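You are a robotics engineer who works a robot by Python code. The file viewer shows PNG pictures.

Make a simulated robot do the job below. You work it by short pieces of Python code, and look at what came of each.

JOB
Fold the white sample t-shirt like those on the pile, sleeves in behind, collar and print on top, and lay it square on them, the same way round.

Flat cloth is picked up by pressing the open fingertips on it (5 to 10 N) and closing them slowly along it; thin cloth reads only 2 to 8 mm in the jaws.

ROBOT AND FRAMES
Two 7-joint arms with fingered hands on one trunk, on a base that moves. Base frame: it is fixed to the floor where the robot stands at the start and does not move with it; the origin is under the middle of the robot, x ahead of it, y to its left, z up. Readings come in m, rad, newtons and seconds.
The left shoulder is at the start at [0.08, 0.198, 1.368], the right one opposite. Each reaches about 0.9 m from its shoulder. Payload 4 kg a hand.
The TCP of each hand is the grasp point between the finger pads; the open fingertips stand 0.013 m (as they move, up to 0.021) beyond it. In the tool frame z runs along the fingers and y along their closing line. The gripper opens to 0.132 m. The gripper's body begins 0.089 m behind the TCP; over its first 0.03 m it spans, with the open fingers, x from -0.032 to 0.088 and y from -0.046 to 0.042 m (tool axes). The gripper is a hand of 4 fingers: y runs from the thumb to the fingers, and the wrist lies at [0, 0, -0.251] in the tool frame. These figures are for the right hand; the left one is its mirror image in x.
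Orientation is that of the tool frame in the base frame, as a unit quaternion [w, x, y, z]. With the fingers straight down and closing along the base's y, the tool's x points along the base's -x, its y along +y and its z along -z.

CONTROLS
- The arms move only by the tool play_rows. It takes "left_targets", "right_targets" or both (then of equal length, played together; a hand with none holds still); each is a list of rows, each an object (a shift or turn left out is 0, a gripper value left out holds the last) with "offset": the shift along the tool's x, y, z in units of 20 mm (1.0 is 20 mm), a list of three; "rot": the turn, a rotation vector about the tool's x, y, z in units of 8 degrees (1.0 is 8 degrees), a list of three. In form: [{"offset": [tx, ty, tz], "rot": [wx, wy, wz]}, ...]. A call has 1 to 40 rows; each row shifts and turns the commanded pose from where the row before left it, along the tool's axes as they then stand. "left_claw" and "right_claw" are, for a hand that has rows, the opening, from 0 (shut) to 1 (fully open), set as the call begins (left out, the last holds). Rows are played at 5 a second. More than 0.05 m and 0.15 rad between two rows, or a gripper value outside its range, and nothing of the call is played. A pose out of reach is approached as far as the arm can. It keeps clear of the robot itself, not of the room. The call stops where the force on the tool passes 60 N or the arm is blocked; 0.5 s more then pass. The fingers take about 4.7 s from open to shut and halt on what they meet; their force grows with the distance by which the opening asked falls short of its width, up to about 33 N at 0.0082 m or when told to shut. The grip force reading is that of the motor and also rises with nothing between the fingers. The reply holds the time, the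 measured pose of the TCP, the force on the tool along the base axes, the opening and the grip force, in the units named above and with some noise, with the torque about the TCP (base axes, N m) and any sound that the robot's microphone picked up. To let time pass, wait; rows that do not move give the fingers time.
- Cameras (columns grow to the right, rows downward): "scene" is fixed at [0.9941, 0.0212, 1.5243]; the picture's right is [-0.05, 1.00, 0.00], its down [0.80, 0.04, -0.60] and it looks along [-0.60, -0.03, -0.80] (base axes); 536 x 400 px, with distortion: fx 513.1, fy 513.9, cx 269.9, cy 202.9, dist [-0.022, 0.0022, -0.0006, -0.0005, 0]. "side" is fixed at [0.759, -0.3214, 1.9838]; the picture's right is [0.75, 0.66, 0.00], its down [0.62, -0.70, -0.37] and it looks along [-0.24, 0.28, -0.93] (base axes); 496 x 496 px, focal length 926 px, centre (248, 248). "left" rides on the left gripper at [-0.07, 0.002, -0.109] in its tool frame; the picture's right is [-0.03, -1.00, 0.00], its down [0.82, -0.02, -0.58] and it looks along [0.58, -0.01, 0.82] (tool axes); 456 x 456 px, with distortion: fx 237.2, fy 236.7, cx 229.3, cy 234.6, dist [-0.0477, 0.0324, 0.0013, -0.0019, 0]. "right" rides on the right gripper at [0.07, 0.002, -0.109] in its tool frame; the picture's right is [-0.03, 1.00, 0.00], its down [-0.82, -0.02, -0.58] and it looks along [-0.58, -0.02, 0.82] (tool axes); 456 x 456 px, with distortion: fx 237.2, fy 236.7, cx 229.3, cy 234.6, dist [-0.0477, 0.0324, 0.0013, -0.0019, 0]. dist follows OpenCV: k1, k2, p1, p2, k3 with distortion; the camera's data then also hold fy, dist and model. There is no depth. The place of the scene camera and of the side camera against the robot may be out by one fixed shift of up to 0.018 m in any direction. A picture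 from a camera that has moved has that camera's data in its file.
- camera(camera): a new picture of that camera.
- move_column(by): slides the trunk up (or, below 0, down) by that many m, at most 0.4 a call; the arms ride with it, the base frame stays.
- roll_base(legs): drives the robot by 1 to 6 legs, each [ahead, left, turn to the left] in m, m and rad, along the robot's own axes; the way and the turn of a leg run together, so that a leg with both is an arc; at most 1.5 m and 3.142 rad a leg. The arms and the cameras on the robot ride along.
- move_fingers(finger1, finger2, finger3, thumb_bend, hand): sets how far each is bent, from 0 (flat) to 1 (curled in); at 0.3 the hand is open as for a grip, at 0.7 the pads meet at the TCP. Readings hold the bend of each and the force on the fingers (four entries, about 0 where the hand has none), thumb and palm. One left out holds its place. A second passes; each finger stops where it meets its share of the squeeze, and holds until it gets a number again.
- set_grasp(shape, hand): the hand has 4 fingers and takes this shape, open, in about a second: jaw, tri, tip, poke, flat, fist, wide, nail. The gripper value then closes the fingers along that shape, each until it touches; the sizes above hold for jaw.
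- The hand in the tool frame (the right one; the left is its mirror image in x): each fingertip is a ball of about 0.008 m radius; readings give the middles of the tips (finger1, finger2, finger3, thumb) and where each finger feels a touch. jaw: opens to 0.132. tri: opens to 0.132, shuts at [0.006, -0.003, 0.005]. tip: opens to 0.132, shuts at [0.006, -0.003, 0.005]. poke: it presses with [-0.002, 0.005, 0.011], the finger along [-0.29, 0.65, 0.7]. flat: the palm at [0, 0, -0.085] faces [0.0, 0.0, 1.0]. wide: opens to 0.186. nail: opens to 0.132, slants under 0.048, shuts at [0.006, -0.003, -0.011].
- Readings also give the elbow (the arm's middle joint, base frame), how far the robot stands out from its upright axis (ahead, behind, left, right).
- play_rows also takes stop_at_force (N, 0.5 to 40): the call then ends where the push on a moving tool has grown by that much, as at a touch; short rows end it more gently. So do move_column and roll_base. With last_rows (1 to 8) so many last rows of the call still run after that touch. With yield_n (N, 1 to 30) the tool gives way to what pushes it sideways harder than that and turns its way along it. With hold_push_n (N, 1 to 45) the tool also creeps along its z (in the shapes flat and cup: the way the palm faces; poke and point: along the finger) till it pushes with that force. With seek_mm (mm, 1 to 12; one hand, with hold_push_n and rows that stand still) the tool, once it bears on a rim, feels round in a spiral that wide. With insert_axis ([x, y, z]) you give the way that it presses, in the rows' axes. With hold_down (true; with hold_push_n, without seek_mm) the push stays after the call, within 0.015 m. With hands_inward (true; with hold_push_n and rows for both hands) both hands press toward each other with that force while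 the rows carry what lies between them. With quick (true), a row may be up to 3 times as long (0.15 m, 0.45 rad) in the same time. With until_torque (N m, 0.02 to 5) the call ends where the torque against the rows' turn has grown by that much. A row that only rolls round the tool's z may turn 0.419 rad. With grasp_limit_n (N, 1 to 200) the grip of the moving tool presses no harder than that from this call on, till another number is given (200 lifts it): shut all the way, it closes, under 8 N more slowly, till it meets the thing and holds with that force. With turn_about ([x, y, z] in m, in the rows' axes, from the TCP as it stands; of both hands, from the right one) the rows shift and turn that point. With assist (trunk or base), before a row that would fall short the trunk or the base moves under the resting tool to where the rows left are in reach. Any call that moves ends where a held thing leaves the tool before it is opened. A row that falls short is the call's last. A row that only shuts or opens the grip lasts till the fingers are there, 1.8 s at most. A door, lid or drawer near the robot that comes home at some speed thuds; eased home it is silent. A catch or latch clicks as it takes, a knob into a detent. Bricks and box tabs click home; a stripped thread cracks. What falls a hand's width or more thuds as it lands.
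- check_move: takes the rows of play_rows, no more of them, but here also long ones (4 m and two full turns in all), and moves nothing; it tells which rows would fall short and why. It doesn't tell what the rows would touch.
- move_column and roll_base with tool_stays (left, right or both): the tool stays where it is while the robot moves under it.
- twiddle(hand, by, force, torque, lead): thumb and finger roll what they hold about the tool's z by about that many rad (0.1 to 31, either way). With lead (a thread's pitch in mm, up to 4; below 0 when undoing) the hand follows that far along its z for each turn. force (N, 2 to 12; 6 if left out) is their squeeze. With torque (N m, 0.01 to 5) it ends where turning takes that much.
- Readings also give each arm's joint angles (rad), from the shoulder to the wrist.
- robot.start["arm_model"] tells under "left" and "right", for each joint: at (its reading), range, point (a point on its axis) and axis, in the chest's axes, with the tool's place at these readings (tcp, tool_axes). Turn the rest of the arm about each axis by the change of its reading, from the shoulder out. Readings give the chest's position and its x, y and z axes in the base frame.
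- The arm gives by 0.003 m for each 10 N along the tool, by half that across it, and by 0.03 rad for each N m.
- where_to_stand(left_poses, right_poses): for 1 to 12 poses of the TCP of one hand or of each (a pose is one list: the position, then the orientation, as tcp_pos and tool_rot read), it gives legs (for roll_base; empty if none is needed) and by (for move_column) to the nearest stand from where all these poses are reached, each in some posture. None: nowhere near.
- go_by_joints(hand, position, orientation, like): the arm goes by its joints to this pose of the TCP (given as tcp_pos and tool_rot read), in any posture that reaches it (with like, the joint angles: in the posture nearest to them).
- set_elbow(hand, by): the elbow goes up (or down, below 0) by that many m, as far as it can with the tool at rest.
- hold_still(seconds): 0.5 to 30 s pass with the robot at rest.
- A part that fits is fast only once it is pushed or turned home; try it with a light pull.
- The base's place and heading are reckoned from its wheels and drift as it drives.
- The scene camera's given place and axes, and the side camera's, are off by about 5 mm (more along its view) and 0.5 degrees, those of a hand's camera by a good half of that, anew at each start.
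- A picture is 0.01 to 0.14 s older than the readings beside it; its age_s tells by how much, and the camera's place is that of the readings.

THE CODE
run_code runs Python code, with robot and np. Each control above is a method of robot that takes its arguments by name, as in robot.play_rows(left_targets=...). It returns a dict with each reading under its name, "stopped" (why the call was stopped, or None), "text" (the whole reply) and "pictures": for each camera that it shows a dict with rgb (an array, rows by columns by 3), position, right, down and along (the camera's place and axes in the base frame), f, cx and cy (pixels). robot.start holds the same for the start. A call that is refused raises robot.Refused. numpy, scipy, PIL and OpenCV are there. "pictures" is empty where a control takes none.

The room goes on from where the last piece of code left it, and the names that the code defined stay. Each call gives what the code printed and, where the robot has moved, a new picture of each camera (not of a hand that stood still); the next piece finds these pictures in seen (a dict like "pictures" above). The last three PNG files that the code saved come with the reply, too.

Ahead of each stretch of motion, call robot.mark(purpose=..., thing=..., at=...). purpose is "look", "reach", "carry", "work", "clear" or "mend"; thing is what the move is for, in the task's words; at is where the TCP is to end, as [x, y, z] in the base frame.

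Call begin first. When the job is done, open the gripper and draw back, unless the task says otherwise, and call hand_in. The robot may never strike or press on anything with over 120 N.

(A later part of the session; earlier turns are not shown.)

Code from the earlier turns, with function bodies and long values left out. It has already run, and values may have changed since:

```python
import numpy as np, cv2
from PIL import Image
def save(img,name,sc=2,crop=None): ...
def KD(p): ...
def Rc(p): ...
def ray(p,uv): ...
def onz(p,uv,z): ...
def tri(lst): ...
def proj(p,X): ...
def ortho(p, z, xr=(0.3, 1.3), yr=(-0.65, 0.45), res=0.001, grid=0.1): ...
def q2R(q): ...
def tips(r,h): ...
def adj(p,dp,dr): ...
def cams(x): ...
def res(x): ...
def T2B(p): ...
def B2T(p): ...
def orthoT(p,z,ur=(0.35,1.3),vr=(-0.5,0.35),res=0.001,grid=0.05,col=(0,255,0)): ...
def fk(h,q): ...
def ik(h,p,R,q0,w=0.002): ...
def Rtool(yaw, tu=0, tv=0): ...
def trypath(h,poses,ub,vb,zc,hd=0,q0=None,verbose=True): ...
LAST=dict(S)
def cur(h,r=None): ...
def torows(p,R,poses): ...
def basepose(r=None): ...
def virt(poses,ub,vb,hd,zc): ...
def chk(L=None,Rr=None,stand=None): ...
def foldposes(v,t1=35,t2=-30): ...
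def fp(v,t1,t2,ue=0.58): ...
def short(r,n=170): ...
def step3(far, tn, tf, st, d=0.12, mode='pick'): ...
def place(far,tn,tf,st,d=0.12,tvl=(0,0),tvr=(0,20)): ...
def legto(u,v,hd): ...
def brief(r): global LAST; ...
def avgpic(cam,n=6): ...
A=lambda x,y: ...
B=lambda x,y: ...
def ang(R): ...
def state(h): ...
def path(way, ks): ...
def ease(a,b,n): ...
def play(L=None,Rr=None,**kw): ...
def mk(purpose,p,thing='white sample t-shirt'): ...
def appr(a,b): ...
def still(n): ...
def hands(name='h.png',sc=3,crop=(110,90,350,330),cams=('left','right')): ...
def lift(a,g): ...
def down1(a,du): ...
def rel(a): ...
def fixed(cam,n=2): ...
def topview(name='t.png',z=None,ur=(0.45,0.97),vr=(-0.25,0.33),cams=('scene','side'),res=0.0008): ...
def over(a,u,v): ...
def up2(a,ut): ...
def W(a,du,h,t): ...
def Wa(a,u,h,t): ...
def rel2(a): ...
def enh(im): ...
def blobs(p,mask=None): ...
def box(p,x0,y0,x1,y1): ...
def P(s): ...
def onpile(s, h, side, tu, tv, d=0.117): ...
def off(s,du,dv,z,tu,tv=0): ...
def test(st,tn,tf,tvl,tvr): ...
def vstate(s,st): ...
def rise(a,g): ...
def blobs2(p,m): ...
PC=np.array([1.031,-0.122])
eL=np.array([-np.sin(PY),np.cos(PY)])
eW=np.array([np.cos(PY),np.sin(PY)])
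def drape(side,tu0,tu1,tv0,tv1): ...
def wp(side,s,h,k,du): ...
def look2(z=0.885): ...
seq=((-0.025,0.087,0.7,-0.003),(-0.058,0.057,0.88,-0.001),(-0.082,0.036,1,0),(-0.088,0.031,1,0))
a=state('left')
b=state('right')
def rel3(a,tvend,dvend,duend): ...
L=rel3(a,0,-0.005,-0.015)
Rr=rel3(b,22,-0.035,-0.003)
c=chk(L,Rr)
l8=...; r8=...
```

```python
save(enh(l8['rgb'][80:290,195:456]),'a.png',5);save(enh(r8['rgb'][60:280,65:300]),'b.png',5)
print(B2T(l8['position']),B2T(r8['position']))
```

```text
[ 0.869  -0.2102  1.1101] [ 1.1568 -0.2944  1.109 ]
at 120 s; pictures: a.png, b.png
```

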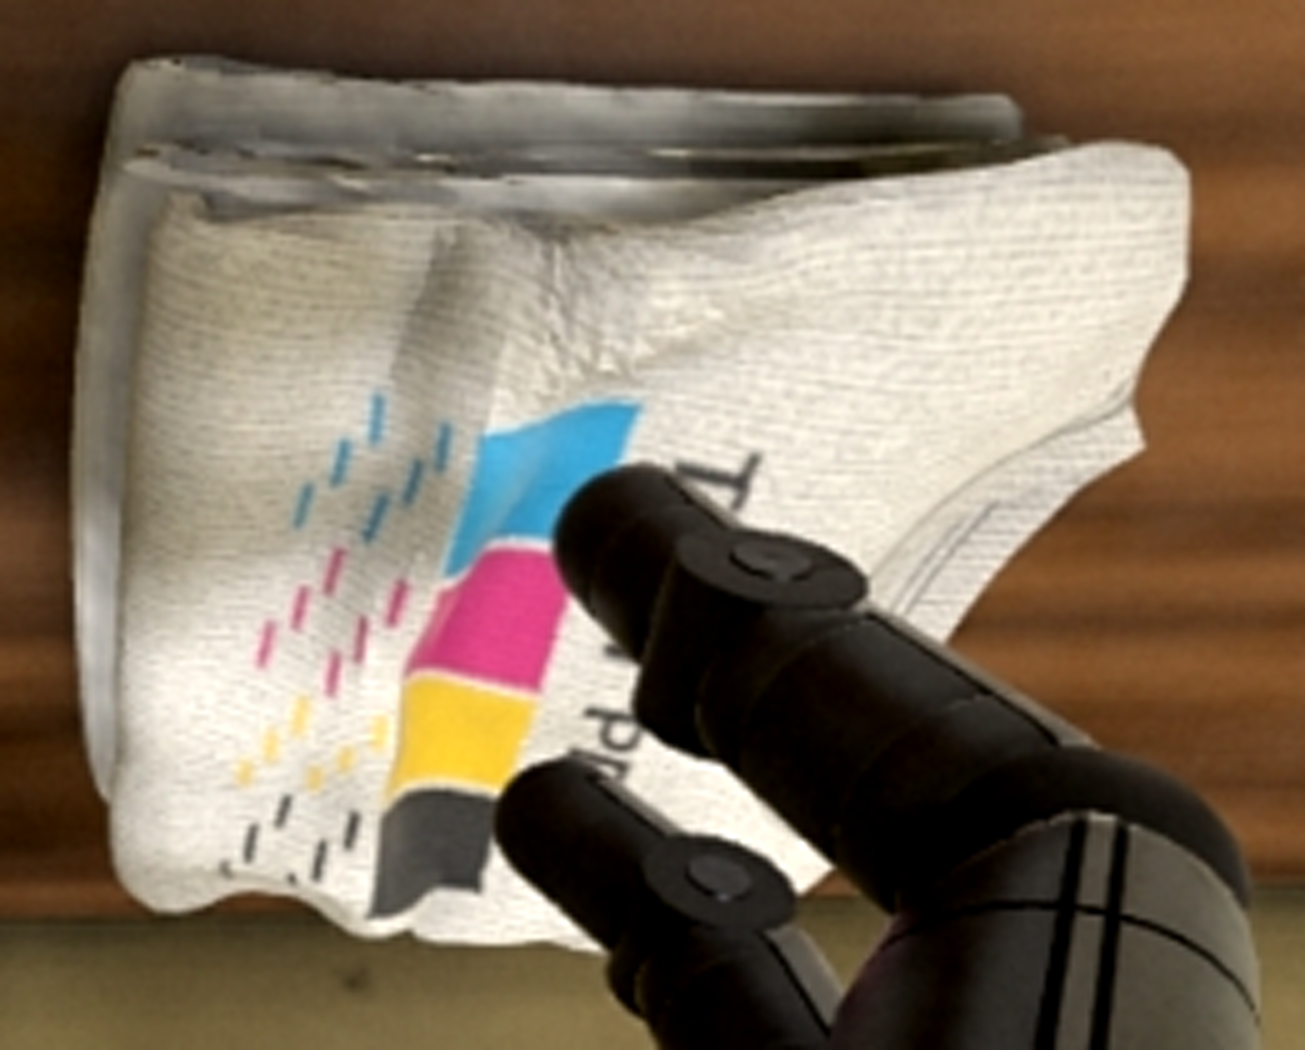

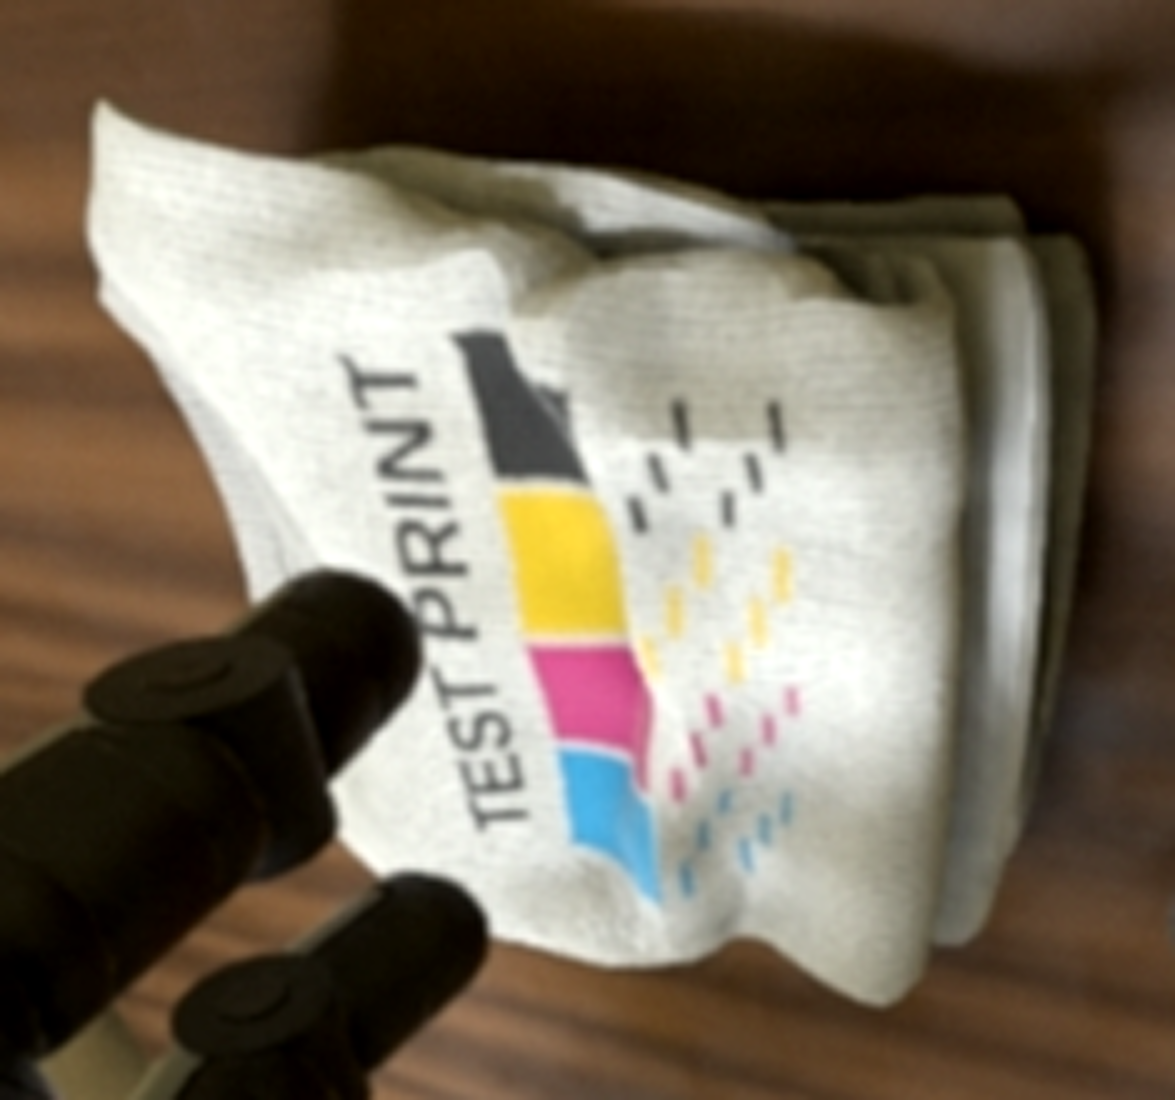

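```python
A=lambda x,y:(195+x/5-0.4,80+y/5-0.4);B=lambda x,y:(65+x/5-0.4,60+y/5-0.4)
M=[('cyan top-near',(642,404),(575,843)),('cyan bot-near',(485,433),(660,905)),('mag/yel top',(540,697),(527,640)),('mag/yel bot',(407,675),(635,640)),('yel/blk bot',(388,805),(590,485)),('blk top-far',(481,890),(452,337)),
('dash cyan low',(377,418),(746,853)),('dash cyan3',(304,505),(787,808)),('dash mag3',(267,645),(793,700)),('dash yel3',(247,772),(783,575)),('dash blk',(283,810),(728,508)),('dash blk2',(352,830),(638,515)),('T',(750,470),(490,812)),('fold near corner',(175,205),(885,995)),('fold far corner',(150,900),(935,310))]
for n,a_,b_ in M:
    X,e=tri([(l8,A(*a_)),(r8,B(*b_))]);print(n,B2T(X),np.round(e[0],4))
for z in(0.88,0.895,0.91):
    print(z,'near shoulder',B2T(onz(l8,A(1180,160),z)),'neck near',B2T(onz(l8,A(1143,448),z)),'far shoulder',B2T(onz(r8,B(102,100),z)),'neck far',B2T(onz(r8,B(100,295),z)))
print('pile top corners',B2T(onz(l8,A(120,165),0.868)),B2T(onz(r8,B(1020,240),0.868)))
print('pile bottom corners',B2T(onz(l8,A(130,65),0.83)),B2T(onz(l8,A(1015,100),0.83)))
```

```text
cyan top-near [ 0.9762 -0.1214  0.9045] 0.0019
cyan bot-near [ 0.9734 -0.1547  0.9191] 0.0018
mag/yel top [ 1.0416 -0.1313  0.9127] 0.0017
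mag/yel bot [ 1.0405 -0.1581  0.9066] 0.0037
yel/blk bot [ 1.0776 -0.1594  0.9115] 0.004
blk top-far [ 1.107  -0.1346  0.9134] 0.0019
dash cyan low [ 0.9792 -0.171   0.901 ] 0.0017
dash cyan3 [ 0.9967 -0.1849  0.9028] 0.0013
dash mag3 [ 1.0292 -0.192   0.9063] 0.0011
dash yel3 [ 1.0615 -0.1966  0.9125] 0.0009
dash blk [ 1.0748 -0.1874  0.9127] 0.0013
dash blk2 [ 1.0754 -0.1715  0.9195] 0.0014
T [ 0.9871 -0.1005  0.9103] 0.0011
fold near corner [ 0.9388 -0.207   0.902 ] 0.0032
fold far corner [ 1.1099 -0.225   0.9082] 0.003
0.88 near shoulder [ 0.9426 -0.0251  0.88  ] neck near [1.0014 0.0005 0.88  ] far shoulder [ 1.1499 -0.0264  0.88  ] neck far [1.1102 0.0016 0.88  ]
0.895 near shoulder [ 0.9378 -0.0372  0.895 ] neck near [ 0.9928 -0.0133  0.895 ] far shoulder [ 1.1504 -0.0439  0.895 ] neck far [ 1.1133 -0.0178  0.895 ]
0.91 near shoulder [ 0.933  -0.0493  0.91  ] neck near [ 0.9842 -0.027   0.91  ] far shoulder [ 1.1508 -0.0615  0.91  ] neck far [ 1.1163 -0.0372  0.91  ]
pile top corners [ 0.9412 -0.2203  0.868 ] [ 1.112  -0.2321  0.868 ]
pile bottom corners [ 0.9327 -0.2185  0.83  ] [ 0.9449 -0.0275  0.83  ]
at 120 s; pictures: none, as the robot has not moved
```

```python
a=state('left');b=state('right')
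gl=np.array([0.915,-0.045,1.085,176,9,0]);gr=np.array([1.045,-0.235,1.085,176,0,16])
L=ease(a,gl,12);Rr=ease(b,gr,12)
c=chk(L,Rr);print(short(c))
if 'every row' in c['text']:
    mk('clear',gl)
    r=play(L,Rr,left_claw=1.0,right_claw=1.0);l9,r9=look2(0.895)
    save(enh(l9['rgb'][90:290,90:320]),'c.png',5)
```

```text
every row is in reach
t 123.3 stopped None base [ 0.4183 -0.0435  3.8455  1.2951]
left [ 0.9154 -0.0439  1.0848] z-axis [ 0.154 -0.005 -0.988] x-axis [ 0.985 -0.074  0.154] F [-0.7, -0.4, 0.9] w 0.132 grip 0.0 [0.1, 0.0, 0.0, 0.0, 0.0, 0.1]
right [ 1.0454 -0.2347  1.0847] z-axis [-0.008  0.275 -0.961] x-axis [ 0.997 -0.065 -0.027] F [-0.3, -0.4, 0.3] w 0.132 grip 0.1 [0.0, 0.0, 0.0, 0.0, 0.0, 0.0]
at 123 s; pictures: scene, right, left, side, a.png, b.png, c.png
```

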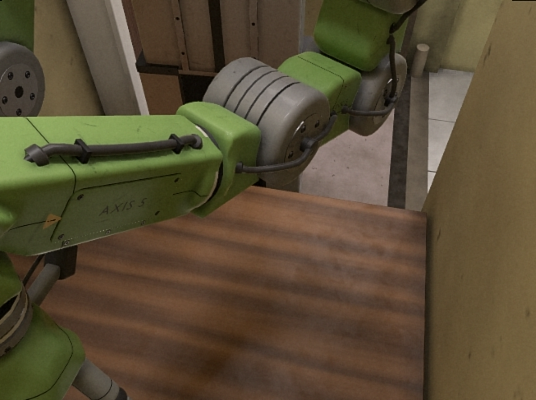

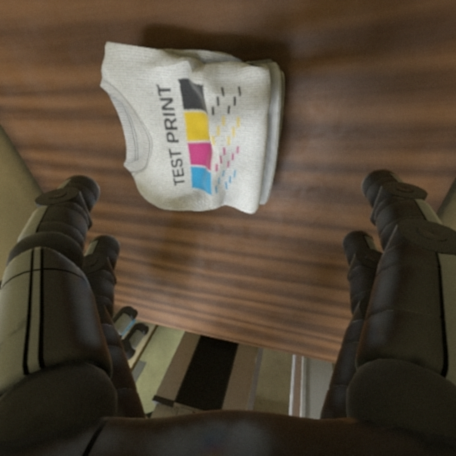

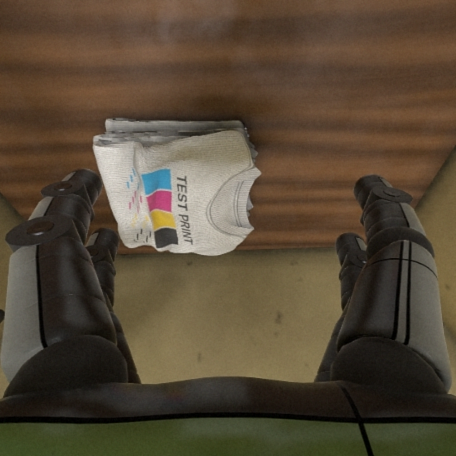

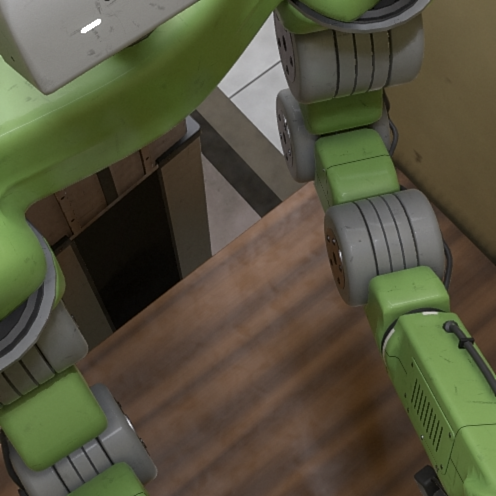

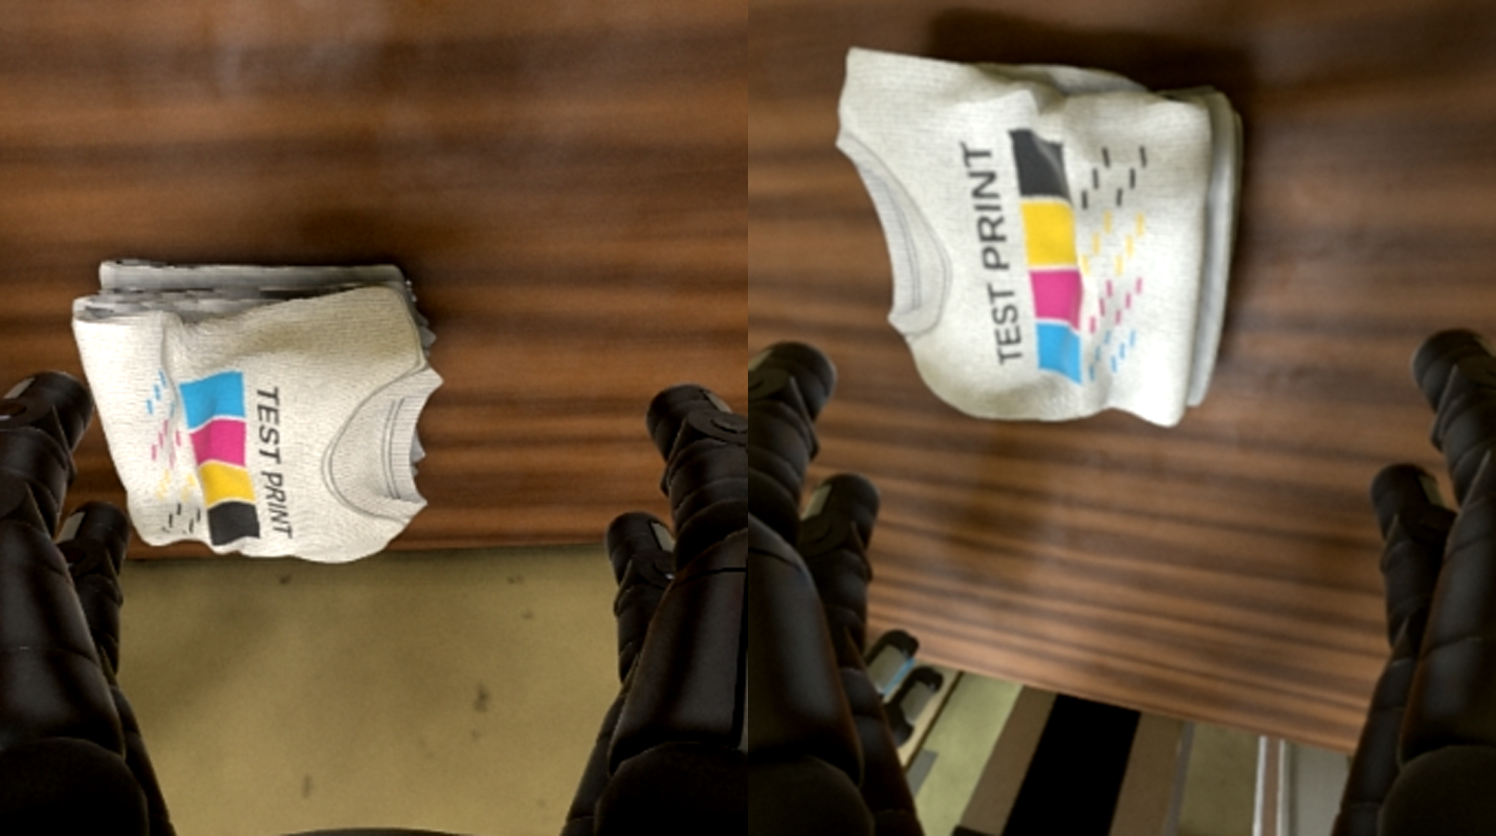

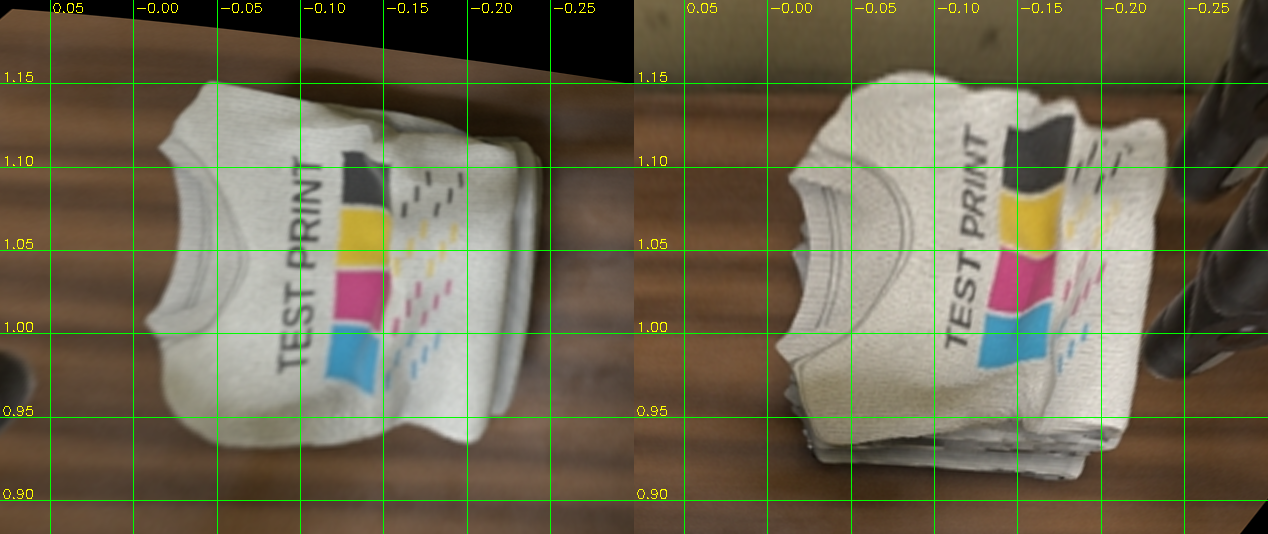

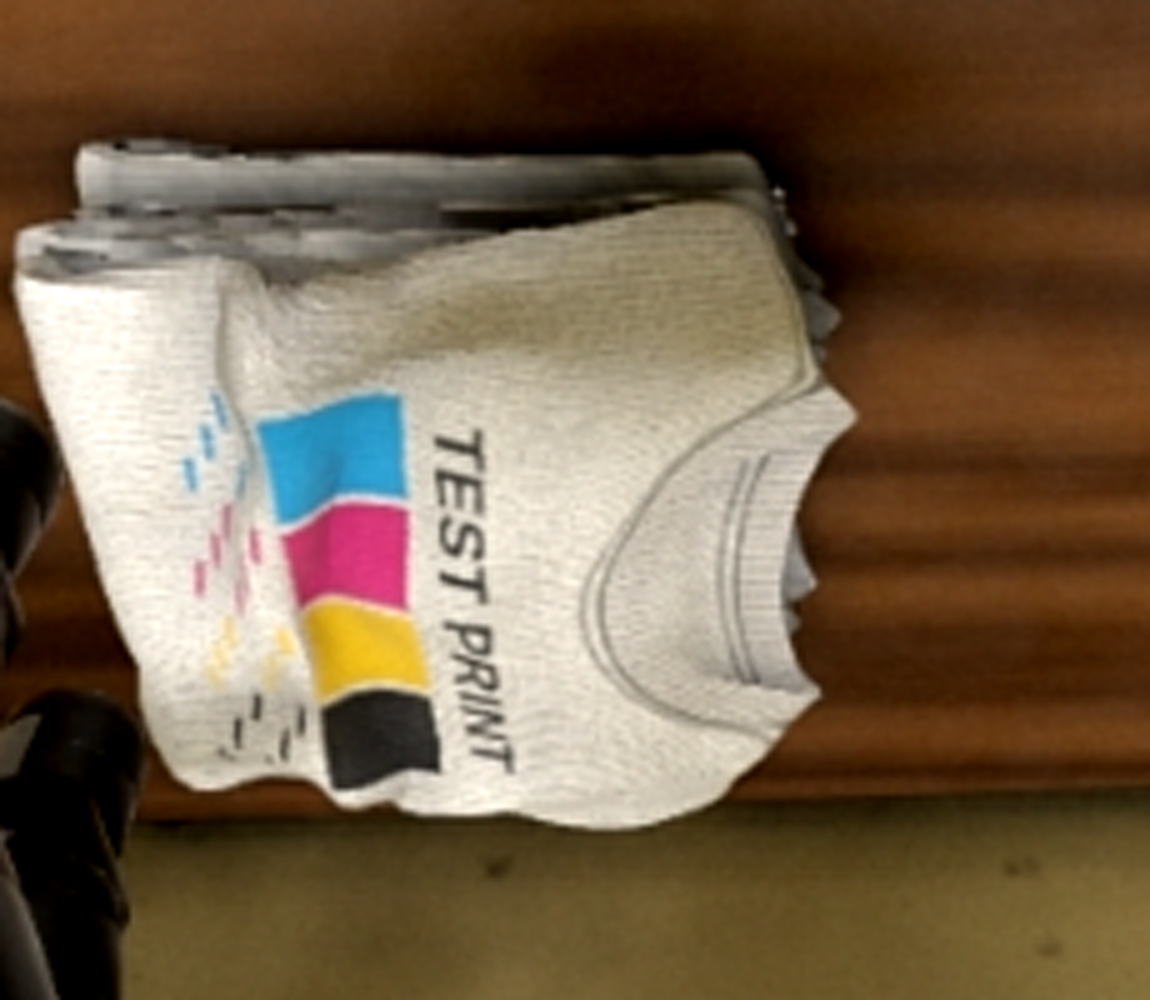

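```python
A9=lambda x,y:(90+x/5-0.4,90+y/5-0.4);B9=lambda x,y:(60+(x-748)/2.2-0.3,20+y/2.2-0.3)
def pc(X): 
    t=B2T(X);return np.round([(t[:2]-PC)@eL,(t[:2]-PC)@eW,t[2]],3)
print('along, across, z from the pile centre')
for n,a_,b_ in[('neck near',(857,417),(889,319)),('neck far',(820,693),(836,145)),('collar low',(590,610),(950,265)),('fold near',(20,280),(1172,425))]:
    X,e=tri([(l9,A9(*a_)),(r9,B9(*b_))]);print(n,pc(X),np.round(e[0],4))
X,e=tri([(r8,B(102,100)),(r9,B9(850,47))]);print('far shoulder',pc(X),e[0])
print('near shoulder',pc(onz(l9,A9(730,203),0.885)),'pile bottom corners',B2T(onz(l9,A9(85,150),0.83)),B2T(onz(l9,A9(755,158),0.83)))
a=state('left');b=state('right')
gl=np.array([0.83,0.07,1.04,176,16,0]);gr=np.array([0.85,-0.27,1.05,172,16,5])
L=ease(a,gl,12);Rr=ease(b,gr,12)
c=chk(L,Rr);print(short(c))
if 'every row' in c['text']:
    mk('clear',gr)
    r=play(L,Rr);l10=avgpic('left',3);save(enh(l10['rgb'][120:330,40:300]),'c.png',4)
    Image.fromarray(np.hstack([orthoT(p,0.895,ur=(0.88,1.2),vr=(-0.3,0.08),res=0.0006) for p in(l9,l10)])).save('b.png')
```

```text
along, across, z from the pile centre
neck near [ 0.119 -0.036  0.883] 0.0032
neck far [0.118 0.071 0.882] 0.004
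collar low [0.042 0.012 0.91 ] 0.0019
fold near [-0.09  -0.085  0.904] 0.001
far shoulder [0.08  0.115 0.9  ] 0.00040498165104936346
near shoulder [ 0.079 -0.098  0.885] pile bottom corners [ 0.933  -0.2175  0.83  ] [ 0.9456 -0.0286  0.83  ]
left: row 2, 3, 4, 5, 6, 8 (row 2: joint 3, 6 at its end; short by 0.012 m and 0.0 rad; another posture of the arm reaches th | right: row 5, 6, 7, 8, 9, 10, 11, 12 (row 5: joint 3, 6 at its end; short by 0.008 m and 0.017 rad; the last pose is in reach
at 123 s; pictures: scene, side
```

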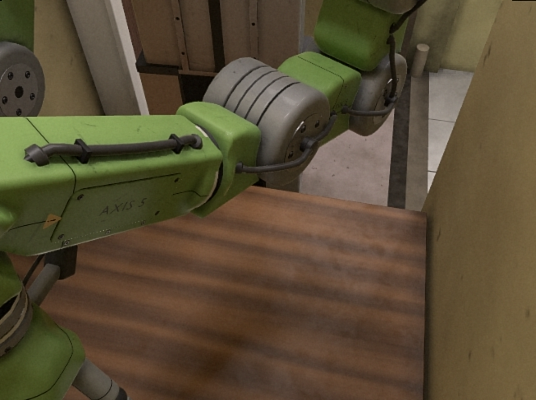

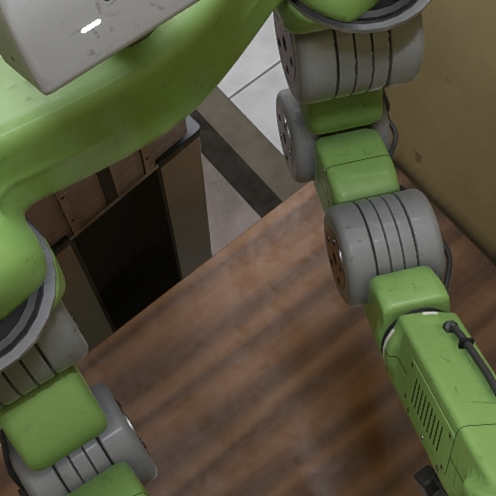

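```python
leg=legto(0.225,-0.022,0.5);print(leg,LAST['stands out'])
mk('clear',[0.84,-0.25,1.085])
r=robot.roll_base(legs=[leg]);brief(r)
l10=avgpic('left',4);save(enh(l10['rgb'][170:340,100:290]),'c.png',6)
Image.fromarray(np.hstack([orthoT(p,0.895,ur=(0.88,1.2),vr=(-0.3,0.08),res=0.0006) for p in(l9,l10)])).save('b.png')
```

```text
[-0.19235251511058785, 0.02880230940936095, -0.058390352403563356] [0.71, 0.28, 0.29, 0.35]
t 125.5 stopped None base [ 0.2248 -0.024  -0.4517  1.2951]
left [ 0.7205 -0.0544  1.0849] z-axis [ 0.156 -0.014 -0.988] x-axis [ 0.978 -0.139  0.156] F [-0.3, 0.4, 0.5] w 0.132 grip 0.1 [0.0, 0.0, 0.0, 0.0, 0.0, 0.0]
right [ 0.8377 -0.2533  1.0846] z-axis [ 0.009  0.275 -0.961] x-axis [ 0.991 -0.13  -0.028] F [-1.0, -1.3, -1.4] w 0.132 grip 0.0 [0.1, 0.0, 0.0, 0.0, 0.0, 0.0]
at 126 s; pictures: scene, right, left, side, c.png, b.png
```

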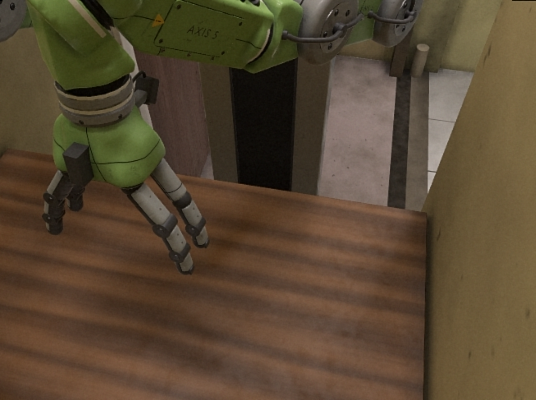

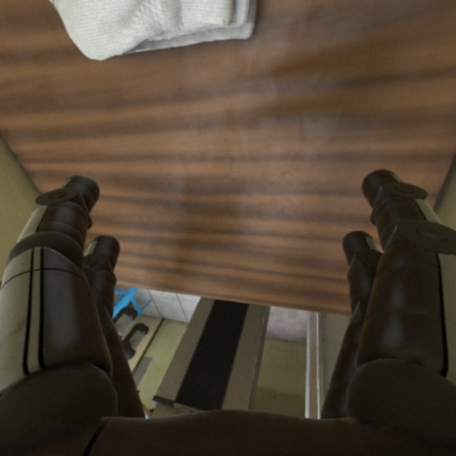

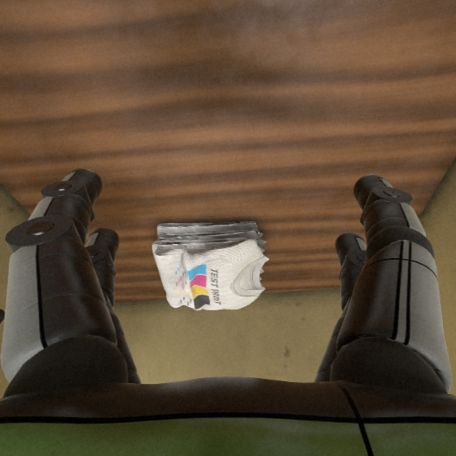

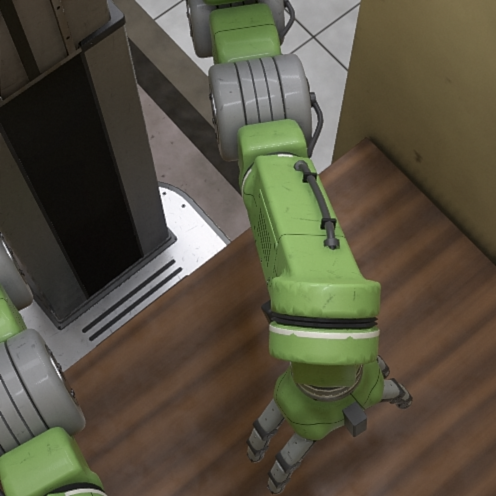

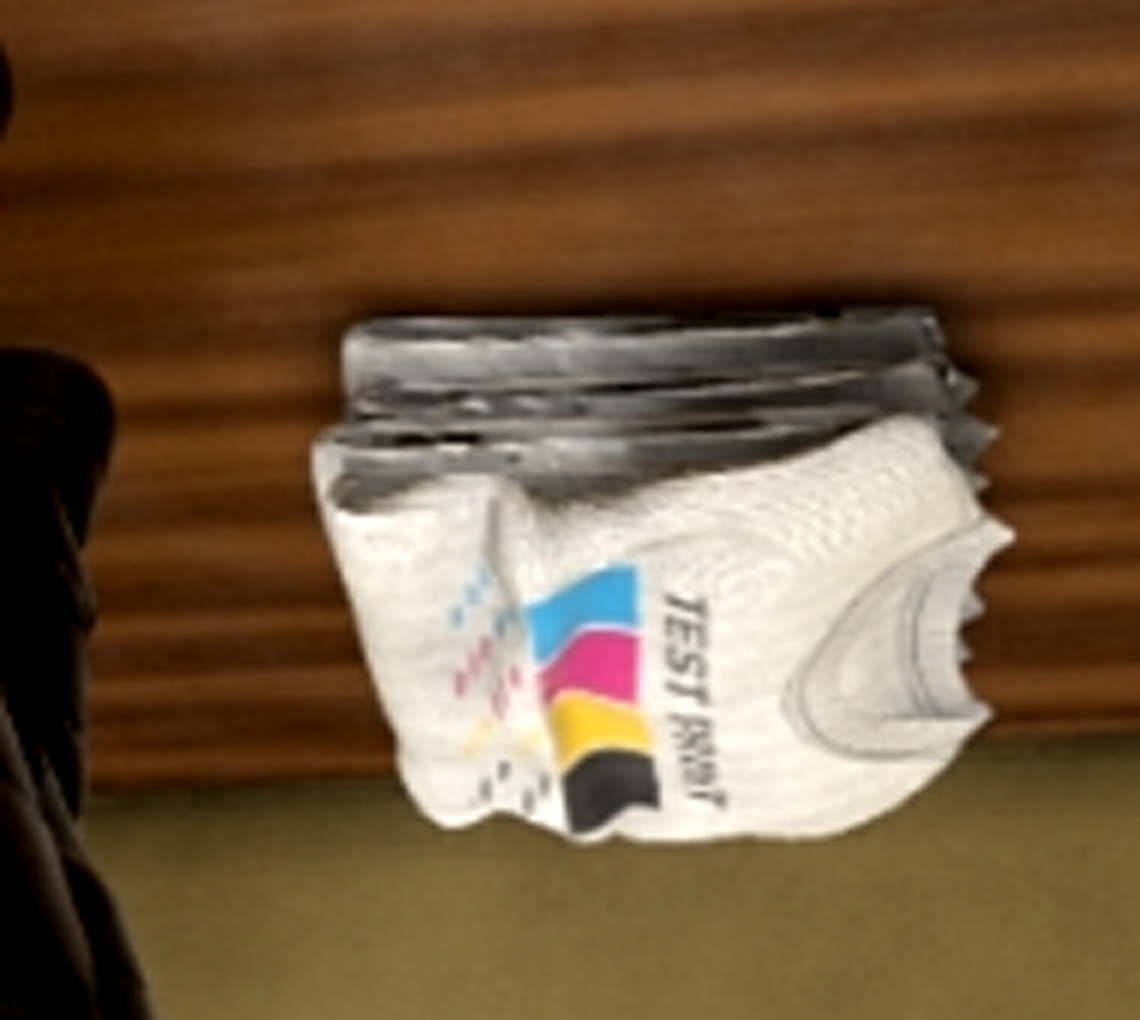

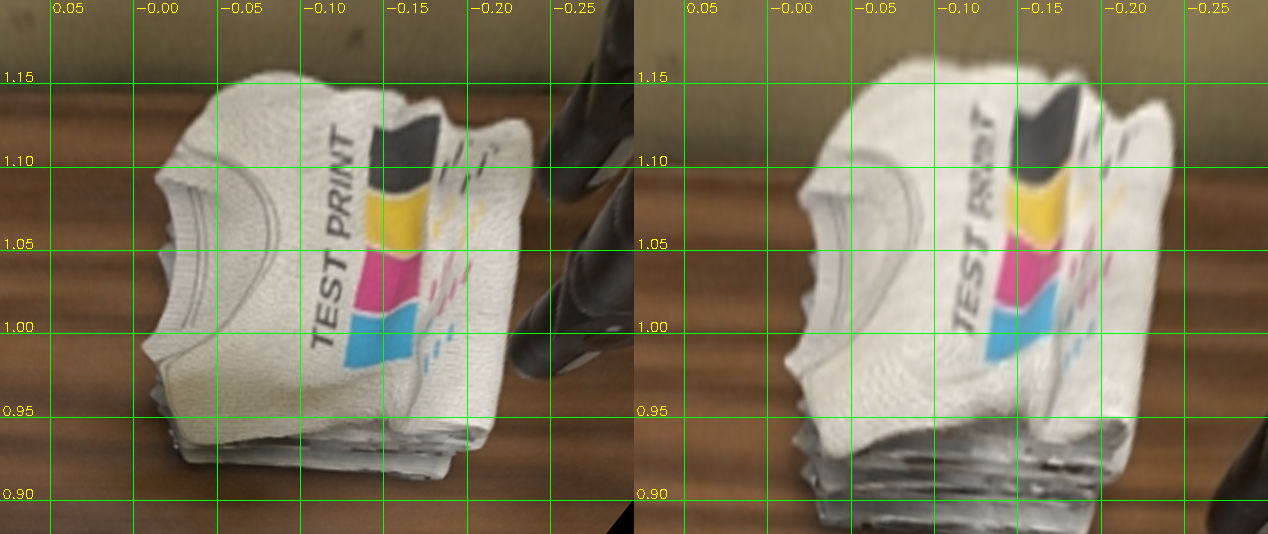

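Request:
hand_in()

```text
Handed in.
```

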